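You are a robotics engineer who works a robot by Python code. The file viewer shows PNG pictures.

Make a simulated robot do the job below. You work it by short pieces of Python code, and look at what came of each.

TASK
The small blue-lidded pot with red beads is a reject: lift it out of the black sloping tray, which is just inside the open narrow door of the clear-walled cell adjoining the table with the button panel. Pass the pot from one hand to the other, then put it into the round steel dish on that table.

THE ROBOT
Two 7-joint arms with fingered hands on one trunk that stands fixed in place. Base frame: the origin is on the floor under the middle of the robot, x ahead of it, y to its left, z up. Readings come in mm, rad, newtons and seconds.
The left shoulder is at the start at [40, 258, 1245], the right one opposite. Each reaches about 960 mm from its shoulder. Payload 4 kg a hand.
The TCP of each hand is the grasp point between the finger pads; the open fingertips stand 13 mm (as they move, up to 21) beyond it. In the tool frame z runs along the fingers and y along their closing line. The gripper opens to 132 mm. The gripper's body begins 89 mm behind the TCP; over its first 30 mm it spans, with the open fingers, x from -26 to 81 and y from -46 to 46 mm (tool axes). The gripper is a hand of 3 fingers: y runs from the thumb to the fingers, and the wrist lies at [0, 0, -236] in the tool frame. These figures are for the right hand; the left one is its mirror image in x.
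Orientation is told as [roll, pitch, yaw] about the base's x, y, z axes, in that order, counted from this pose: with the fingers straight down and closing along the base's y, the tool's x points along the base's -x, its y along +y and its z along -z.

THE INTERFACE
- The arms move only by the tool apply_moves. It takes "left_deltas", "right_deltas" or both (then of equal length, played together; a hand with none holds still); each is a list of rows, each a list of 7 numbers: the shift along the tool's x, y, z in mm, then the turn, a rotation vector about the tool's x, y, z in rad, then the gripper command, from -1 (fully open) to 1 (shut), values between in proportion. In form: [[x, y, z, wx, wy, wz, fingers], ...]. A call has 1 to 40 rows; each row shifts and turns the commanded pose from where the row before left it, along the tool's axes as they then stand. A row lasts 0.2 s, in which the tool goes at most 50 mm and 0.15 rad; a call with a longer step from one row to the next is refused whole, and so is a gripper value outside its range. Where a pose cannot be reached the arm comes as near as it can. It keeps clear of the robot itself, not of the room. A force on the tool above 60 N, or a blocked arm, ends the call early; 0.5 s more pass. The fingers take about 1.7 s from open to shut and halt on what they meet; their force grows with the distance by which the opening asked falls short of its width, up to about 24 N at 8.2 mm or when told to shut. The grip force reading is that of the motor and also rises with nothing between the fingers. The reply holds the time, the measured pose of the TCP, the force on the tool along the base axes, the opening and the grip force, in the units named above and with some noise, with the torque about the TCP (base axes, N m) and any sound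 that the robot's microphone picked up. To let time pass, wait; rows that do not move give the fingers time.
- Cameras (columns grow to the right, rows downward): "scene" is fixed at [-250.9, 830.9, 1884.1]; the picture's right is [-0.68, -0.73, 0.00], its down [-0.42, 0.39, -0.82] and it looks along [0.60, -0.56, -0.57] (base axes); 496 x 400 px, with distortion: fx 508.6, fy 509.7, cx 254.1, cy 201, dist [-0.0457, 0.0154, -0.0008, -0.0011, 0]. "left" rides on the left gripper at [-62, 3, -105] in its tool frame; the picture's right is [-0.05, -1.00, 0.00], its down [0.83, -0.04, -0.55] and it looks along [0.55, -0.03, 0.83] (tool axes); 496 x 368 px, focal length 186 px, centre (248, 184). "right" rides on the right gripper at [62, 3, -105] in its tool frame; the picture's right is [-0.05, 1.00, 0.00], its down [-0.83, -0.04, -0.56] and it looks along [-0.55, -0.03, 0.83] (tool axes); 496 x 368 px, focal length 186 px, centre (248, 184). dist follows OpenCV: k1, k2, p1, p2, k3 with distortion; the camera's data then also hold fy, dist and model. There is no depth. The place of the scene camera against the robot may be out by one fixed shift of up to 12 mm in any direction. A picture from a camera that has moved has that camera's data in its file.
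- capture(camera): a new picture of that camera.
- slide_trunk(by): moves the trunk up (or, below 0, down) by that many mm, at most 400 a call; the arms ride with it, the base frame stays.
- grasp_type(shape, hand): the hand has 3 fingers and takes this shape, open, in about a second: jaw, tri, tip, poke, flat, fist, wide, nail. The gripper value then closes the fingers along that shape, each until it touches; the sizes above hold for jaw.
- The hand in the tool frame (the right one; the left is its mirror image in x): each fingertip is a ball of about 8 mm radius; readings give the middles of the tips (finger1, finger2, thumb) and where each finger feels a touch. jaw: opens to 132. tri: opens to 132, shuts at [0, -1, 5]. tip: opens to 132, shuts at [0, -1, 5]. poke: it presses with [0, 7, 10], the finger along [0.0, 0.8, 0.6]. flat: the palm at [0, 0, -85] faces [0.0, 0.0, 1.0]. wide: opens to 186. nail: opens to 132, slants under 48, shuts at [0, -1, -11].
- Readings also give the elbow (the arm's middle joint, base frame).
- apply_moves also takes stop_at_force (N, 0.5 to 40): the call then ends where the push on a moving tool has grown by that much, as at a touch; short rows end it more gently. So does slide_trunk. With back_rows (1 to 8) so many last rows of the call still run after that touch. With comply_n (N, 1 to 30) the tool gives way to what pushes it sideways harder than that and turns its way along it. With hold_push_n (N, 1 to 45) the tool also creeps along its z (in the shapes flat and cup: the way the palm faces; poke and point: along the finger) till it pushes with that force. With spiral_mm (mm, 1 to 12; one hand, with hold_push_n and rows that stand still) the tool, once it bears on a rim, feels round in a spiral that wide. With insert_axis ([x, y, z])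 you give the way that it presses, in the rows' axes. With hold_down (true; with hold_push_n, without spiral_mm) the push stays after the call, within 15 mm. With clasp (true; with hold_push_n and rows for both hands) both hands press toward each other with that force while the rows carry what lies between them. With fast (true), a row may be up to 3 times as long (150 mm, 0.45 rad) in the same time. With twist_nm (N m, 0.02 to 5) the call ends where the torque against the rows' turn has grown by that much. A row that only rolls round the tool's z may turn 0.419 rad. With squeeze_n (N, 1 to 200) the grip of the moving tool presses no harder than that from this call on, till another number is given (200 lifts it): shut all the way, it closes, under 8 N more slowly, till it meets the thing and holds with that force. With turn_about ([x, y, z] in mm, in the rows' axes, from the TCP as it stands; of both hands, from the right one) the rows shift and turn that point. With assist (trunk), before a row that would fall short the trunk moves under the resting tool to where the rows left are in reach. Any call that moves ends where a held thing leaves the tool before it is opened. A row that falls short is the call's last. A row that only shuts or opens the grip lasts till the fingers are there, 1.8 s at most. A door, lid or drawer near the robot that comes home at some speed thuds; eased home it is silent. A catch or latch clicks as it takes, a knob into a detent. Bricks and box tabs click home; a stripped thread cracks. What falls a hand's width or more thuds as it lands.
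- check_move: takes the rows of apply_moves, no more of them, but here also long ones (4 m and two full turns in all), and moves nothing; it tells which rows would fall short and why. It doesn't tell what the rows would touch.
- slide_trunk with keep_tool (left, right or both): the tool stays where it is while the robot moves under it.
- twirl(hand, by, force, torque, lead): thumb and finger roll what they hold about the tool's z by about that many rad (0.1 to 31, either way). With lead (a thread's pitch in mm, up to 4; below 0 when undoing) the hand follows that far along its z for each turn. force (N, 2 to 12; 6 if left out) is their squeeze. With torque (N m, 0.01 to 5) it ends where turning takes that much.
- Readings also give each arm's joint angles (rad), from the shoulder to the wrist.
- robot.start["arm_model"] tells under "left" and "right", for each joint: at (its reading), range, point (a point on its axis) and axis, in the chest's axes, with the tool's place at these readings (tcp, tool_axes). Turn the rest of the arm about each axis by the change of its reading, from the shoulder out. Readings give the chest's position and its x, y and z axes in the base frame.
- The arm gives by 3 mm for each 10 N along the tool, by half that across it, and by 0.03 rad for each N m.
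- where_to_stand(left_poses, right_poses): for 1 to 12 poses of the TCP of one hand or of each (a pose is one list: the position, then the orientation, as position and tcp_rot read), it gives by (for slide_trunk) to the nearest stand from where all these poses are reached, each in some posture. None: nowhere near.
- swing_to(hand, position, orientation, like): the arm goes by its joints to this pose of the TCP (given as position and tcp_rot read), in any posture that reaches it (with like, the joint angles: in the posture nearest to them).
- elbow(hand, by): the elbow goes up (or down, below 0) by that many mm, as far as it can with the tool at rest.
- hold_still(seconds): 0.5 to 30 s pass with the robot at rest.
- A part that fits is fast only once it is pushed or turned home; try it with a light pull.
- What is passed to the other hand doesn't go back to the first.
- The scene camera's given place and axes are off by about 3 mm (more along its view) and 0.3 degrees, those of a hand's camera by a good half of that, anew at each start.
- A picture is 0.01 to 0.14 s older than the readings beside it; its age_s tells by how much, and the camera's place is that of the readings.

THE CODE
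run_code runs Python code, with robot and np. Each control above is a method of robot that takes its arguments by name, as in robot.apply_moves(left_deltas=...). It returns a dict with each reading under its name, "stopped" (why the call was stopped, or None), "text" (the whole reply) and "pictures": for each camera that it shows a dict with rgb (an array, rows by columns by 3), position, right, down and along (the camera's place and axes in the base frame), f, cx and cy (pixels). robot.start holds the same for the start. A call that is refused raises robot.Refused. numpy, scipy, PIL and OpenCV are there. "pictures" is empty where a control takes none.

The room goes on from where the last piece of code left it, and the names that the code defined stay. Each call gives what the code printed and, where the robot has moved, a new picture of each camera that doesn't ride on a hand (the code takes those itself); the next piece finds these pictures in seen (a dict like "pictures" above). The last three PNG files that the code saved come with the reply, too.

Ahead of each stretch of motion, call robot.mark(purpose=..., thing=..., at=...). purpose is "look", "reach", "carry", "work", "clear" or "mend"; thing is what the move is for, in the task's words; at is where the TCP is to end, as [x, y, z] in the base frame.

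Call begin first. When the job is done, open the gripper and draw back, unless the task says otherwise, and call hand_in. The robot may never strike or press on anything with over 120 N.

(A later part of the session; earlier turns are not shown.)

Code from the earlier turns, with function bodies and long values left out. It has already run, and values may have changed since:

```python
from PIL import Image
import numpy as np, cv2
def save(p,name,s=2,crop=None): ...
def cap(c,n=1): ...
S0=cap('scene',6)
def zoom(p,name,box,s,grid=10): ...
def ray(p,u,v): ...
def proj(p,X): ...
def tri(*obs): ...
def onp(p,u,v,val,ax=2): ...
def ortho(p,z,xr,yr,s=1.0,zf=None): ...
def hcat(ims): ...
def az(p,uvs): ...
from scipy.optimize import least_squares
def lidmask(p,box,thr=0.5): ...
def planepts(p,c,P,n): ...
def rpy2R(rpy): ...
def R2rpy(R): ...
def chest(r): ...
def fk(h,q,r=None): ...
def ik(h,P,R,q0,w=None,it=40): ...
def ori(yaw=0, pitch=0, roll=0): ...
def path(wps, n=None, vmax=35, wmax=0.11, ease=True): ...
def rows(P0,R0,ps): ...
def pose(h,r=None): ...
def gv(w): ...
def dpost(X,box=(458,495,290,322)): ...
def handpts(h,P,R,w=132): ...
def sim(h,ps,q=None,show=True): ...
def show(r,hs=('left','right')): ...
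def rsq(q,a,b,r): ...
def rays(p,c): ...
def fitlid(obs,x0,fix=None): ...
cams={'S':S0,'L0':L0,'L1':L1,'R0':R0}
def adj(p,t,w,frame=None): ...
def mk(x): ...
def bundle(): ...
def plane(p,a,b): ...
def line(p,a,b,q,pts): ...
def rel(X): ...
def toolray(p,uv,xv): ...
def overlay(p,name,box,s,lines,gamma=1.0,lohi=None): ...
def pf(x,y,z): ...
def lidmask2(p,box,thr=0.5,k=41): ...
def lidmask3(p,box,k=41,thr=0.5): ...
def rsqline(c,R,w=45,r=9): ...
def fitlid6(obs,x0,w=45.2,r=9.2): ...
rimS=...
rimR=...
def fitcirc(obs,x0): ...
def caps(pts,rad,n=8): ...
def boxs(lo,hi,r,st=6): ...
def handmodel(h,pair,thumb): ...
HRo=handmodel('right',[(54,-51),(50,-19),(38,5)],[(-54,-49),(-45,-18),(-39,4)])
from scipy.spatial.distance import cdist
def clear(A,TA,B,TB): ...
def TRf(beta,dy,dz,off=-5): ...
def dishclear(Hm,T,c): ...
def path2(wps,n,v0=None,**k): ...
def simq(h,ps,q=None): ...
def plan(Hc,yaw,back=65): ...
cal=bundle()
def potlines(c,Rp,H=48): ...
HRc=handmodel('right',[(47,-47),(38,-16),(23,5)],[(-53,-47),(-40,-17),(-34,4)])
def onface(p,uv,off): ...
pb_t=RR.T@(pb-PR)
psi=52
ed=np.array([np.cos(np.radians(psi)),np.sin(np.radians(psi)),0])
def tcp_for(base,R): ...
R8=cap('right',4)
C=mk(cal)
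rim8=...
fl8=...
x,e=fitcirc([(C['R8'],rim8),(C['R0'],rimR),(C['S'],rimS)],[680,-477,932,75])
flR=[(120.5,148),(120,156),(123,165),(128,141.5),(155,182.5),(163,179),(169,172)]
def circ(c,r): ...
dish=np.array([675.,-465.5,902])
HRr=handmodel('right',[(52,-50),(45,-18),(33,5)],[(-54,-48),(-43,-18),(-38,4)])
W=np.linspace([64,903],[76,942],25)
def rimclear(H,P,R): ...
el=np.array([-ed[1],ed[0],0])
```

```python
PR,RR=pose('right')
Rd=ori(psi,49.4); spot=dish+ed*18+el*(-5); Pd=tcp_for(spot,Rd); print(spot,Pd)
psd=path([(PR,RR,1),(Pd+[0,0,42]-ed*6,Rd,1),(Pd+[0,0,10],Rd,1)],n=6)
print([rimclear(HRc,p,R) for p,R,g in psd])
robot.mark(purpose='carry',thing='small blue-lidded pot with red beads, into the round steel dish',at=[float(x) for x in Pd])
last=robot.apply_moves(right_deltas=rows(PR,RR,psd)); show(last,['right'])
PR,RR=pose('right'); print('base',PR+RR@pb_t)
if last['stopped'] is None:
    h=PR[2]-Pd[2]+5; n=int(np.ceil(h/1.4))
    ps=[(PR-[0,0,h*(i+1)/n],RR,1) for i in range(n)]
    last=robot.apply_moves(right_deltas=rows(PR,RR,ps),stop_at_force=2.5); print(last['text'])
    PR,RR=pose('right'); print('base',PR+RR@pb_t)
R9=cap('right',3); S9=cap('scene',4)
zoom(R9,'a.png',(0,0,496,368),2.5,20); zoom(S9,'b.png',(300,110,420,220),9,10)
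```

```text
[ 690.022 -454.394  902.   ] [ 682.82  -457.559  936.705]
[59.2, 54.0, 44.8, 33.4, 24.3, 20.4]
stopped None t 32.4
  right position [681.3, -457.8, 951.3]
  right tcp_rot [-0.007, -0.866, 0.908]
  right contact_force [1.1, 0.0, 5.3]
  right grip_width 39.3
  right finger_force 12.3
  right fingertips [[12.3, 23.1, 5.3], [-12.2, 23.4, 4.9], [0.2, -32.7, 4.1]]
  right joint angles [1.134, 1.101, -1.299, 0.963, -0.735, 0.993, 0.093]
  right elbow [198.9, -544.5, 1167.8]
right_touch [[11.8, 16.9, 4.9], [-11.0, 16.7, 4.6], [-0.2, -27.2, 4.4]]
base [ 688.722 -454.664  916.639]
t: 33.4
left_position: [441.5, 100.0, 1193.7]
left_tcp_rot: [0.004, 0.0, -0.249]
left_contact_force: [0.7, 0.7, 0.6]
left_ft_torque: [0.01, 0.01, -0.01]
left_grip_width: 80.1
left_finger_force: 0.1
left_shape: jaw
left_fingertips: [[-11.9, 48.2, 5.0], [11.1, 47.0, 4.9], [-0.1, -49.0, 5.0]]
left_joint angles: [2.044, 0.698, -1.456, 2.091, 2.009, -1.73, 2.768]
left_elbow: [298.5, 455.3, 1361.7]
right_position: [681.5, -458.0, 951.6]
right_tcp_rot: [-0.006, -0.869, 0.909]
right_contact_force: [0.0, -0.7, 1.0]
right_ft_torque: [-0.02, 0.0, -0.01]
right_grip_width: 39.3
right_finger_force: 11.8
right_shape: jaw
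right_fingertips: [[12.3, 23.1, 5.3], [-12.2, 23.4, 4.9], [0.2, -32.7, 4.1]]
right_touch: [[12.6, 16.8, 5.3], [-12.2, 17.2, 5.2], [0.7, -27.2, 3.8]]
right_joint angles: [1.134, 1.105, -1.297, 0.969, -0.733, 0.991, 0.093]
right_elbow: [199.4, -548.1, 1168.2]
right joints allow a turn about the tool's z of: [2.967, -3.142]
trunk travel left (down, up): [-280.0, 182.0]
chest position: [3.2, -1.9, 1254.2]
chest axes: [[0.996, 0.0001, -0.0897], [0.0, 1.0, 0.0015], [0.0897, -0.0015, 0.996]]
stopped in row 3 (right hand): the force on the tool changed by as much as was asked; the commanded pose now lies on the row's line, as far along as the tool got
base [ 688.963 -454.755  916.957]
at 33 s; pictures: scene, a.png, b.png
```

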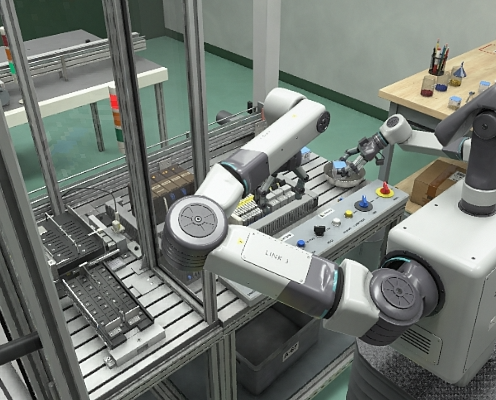

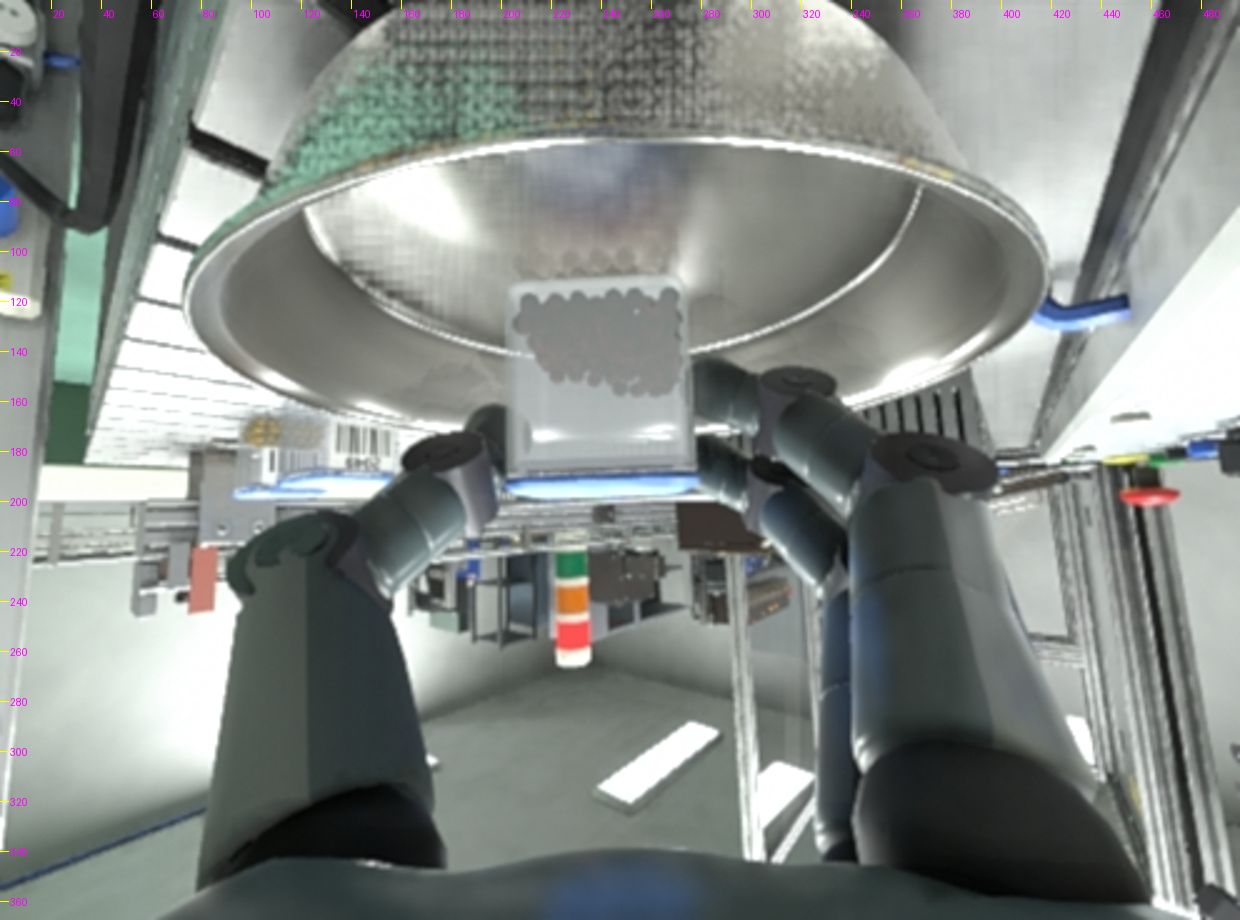

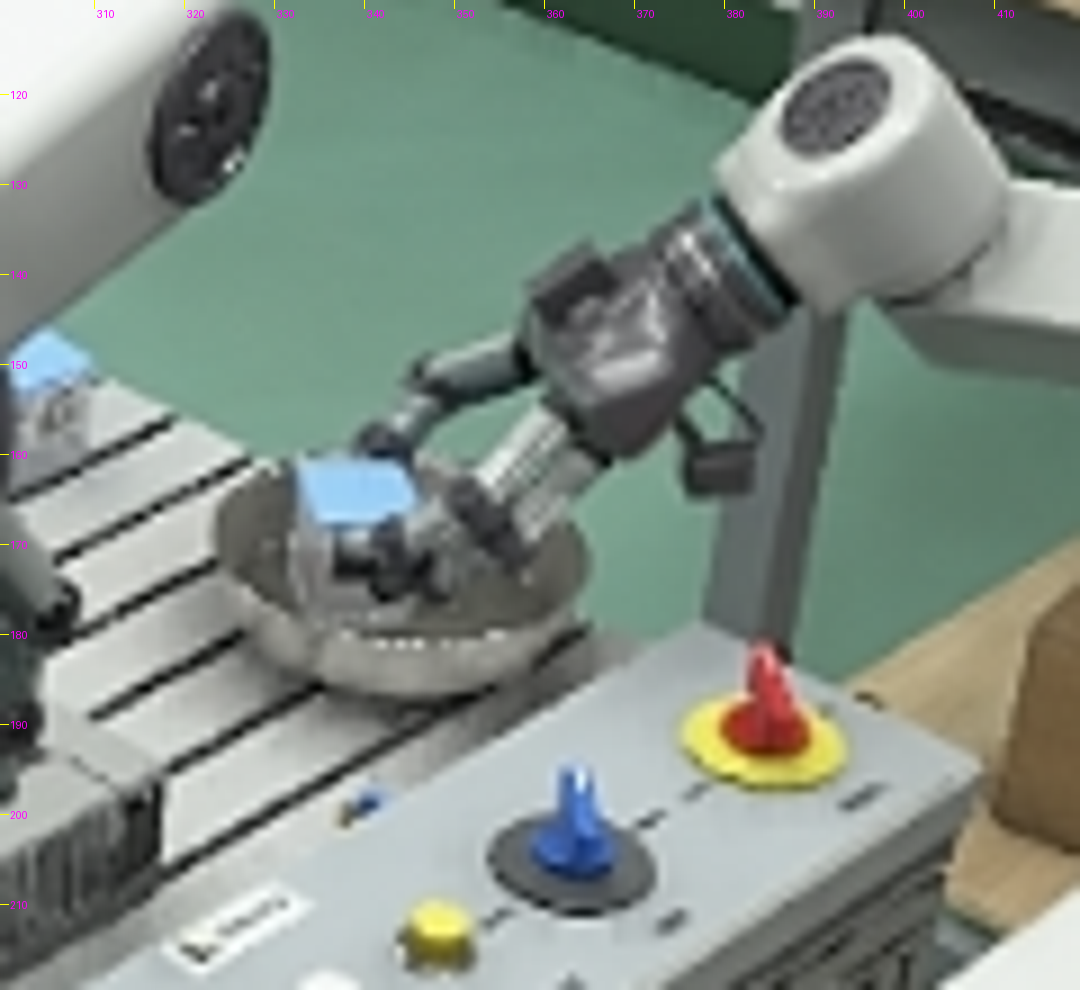

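```python
PR,RR=pose('right'); zt=RR[:,2]; yt=RR[:,1]; up=np.array([0,0,1.])
ps=[(PR,RR,gv(70))]+[(PR-zt*a+up*b-yt*c,RR,gv(g)) for a,b,c,g in((4,3,1.5,70),(14,10,3,70),(30,24,4,72),(50,42,4,78),(68,60,4,84),(80,72,4,88),(84,76,4,90))]
print([rimclear(HRo,p,R) for p,R,g in ps])
rr=rows(PR,RR,ps); ck=robot.check_move(right_deltas=rr)['text']; print(ck); assert ck.startswith('every row')
robot.mark(purpose='clear',thing='small blue-lidded pot with red beads, in the round steel dish',at=[float(x) for x in ps[-1][0]])
last=robot.apply_moves(right_deltas=rr); print(last['text'])
R10=cap('right',3); S10=cap('scene',6)
zoom(R10,'a.png',(0,0,496,368),2.5,20); zoom(S10,'b.png',(270,110,420,220),8,10)
hcat([Image.fromarray(np.clip(p['rgb'],0,255).astype(np.uint8)).resize((868,700),Image.LANCZOS) for p in(S0,S10)]).save('c.png')
```

```text
[18.1, 21.8, 30.2, 47.2, 69.2, 94.8, 113.3, 119.6]
every row is in reach
right fingertips at the last pose, as now bent (base frame): [[626.0, -499.0, 1069.0], [635.0, -486.0, 1087.0], [674.0, -528.0, 1079.0]]
t: 36.4
left_position: [441.5, 100.3, 1193.6]
left_tcp_rot: [0.003, 0.0, -0.249]
left_contact_force: [-0.5, 0.6, -0.6]
left_ft_torque: [0.03, -0.02, 0.02]
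left_grip_width: 80.1
left_finger_force: 0.0
left_shape: jaw
left_fingertips: [[-11.9, 48.2, 5.0], [11.1, 47.0, 4.9], [-0.1, -49.0, 5.0]]
left_joint angles: [2.044, 0.7, -1.456, 2.091, 2.009, -1.73, 2.768]
left_elbow: [296.3, 453.4, 1356.3]
right_position: [644.8, -509.3, 1081.9]
right_tcp_rot: [0.0, -0.859, 0.906]
right_contact_force: [-0.3, 0.9, -0.9]
right_ft_torque: [0.01, 0.04, 0.0]
right_grip_width: 87.6
right_finger_force: 0.0
right_shape: jaw
right_fingertips: [[11.8, 52.9, 4.6], [-12.4, 52.1, 5.1], [0.5, -53.8, 4.8]]
right_joint angles: [1.307, 1.269, -1.241, 1.051, -0.831, 1.206, 0.246]
right_elbow: [162.7, -574.1, 1217.4]
right joints allow a turn about the tool's z of: [2.793, -3.316]
trunk travel left (down, up): [-280.0, 182.0]
chest position: [3.0, -2.0, 1254.2]
chest axes: [[0.996, 0.0001, -0.0895], [0.0, 1.0, 0.0016], [0.0895, -0.0016, 0.996]]
at 36 s; pictures: scene, a.png, b.png, c.png
```

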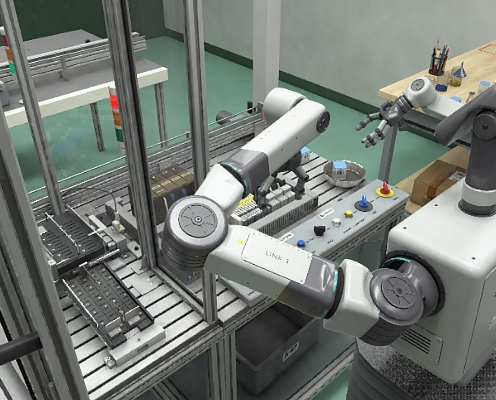

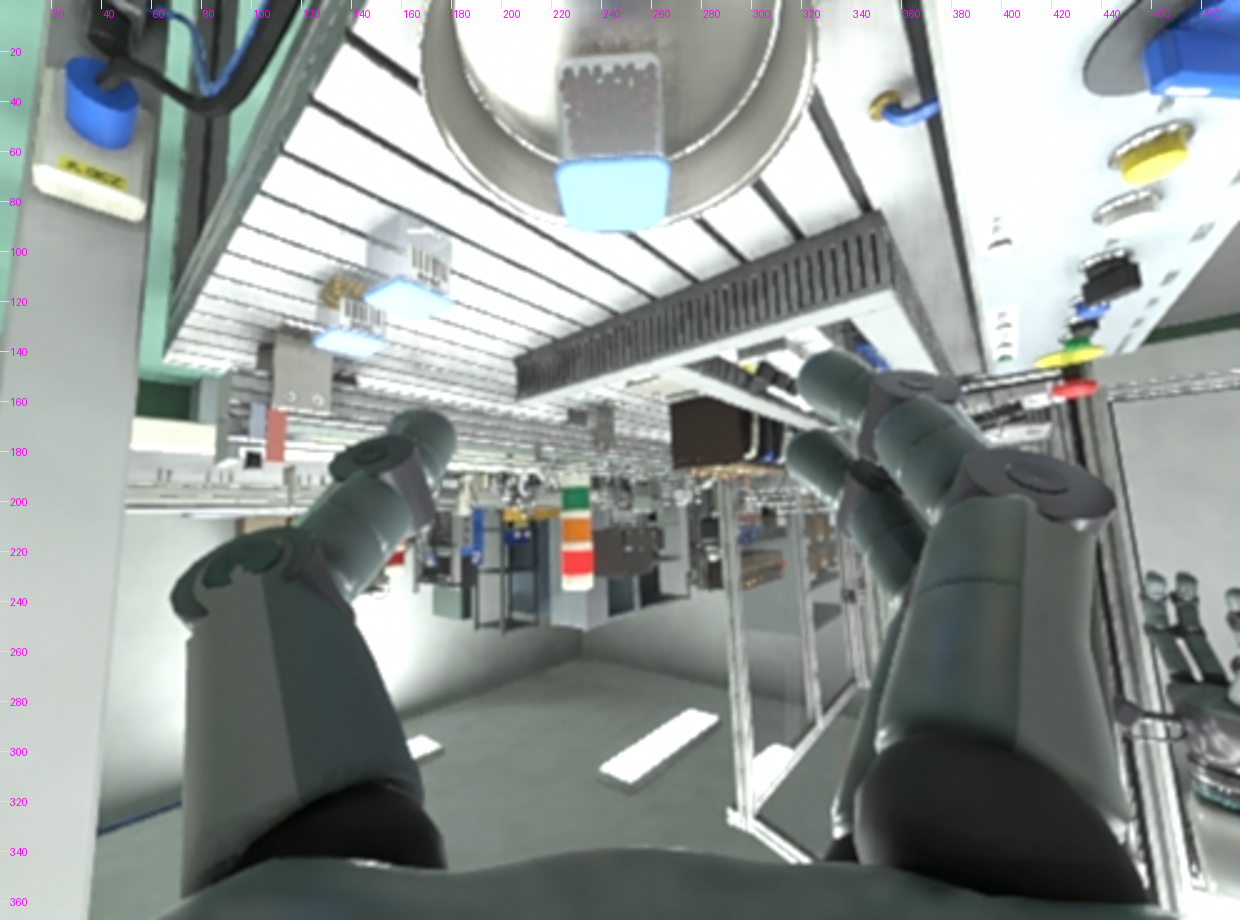

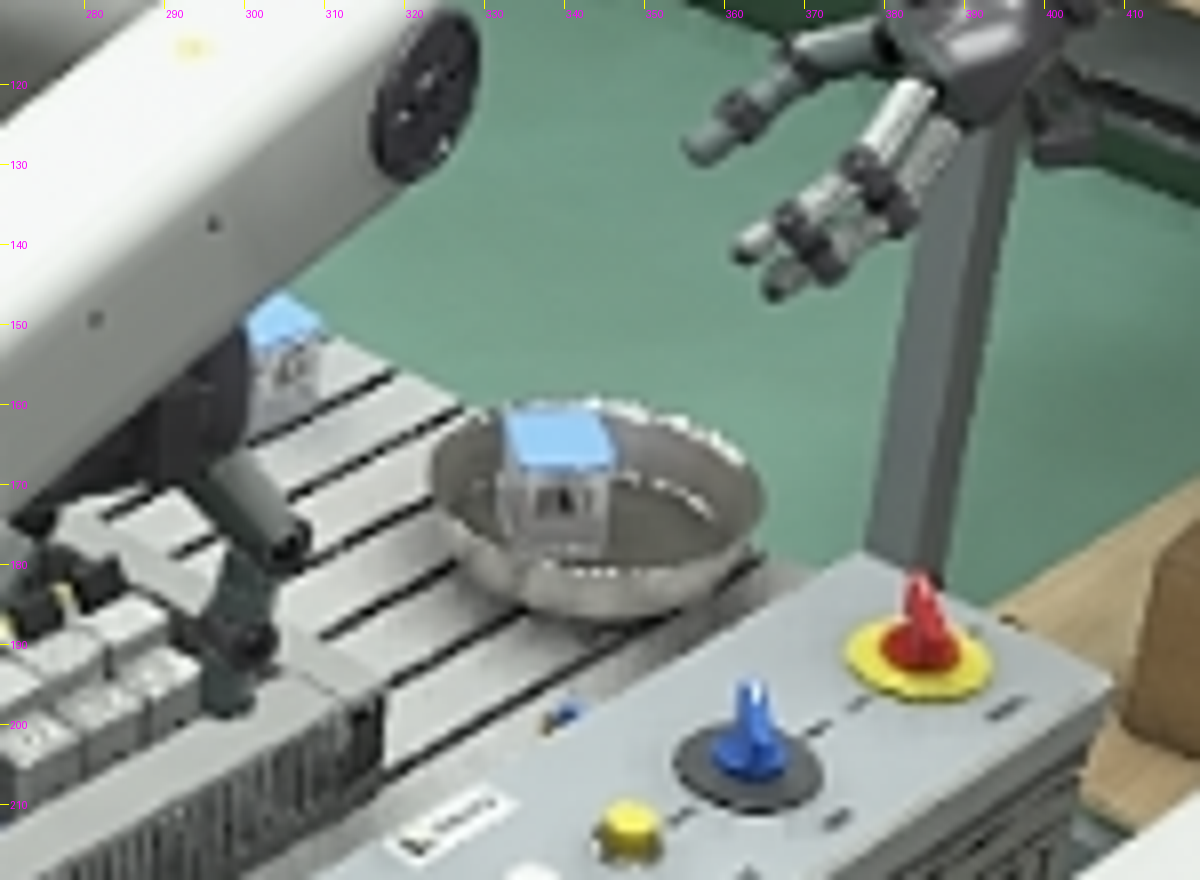

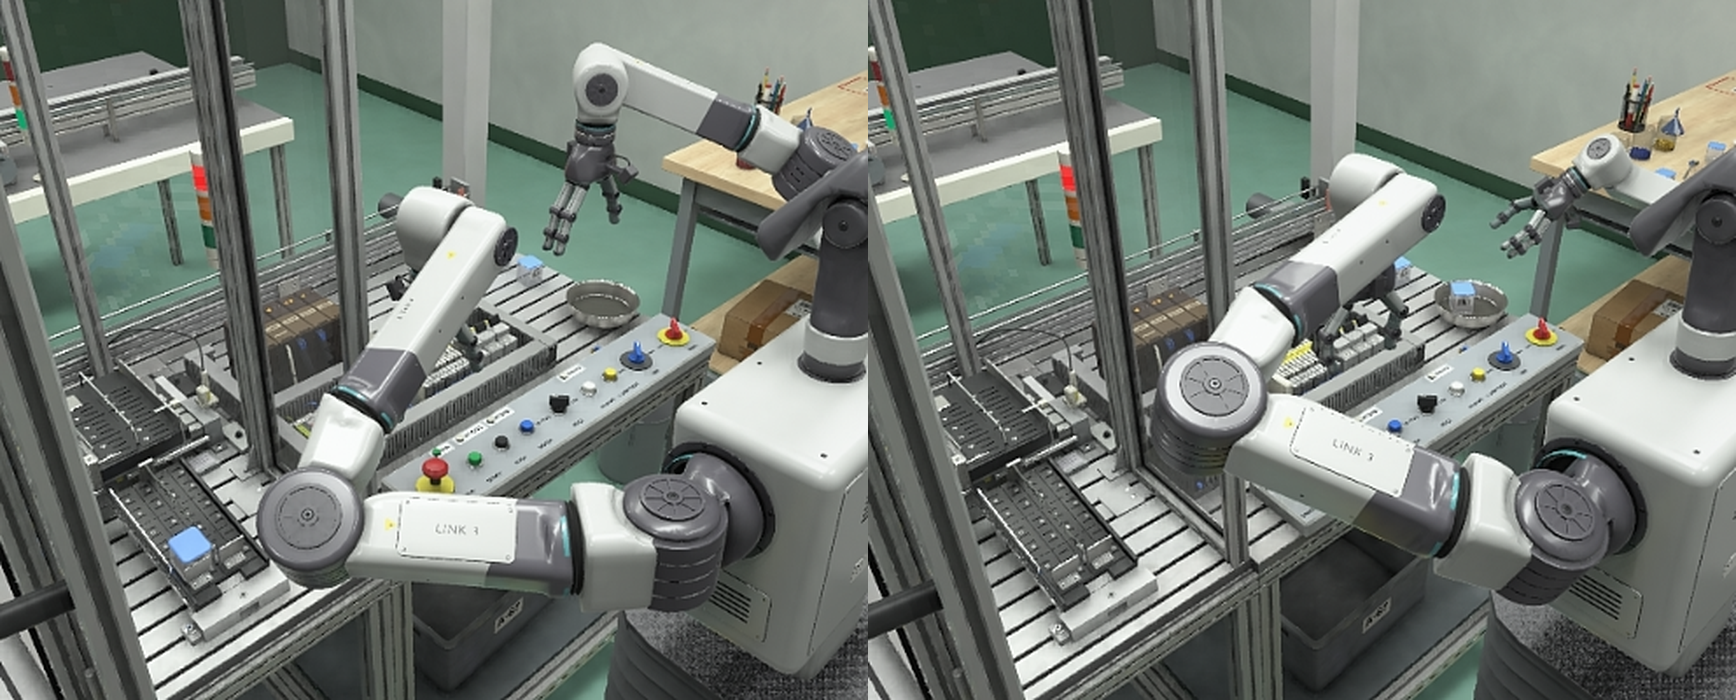

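Request:
hand_in()

```text
Handed in.
```

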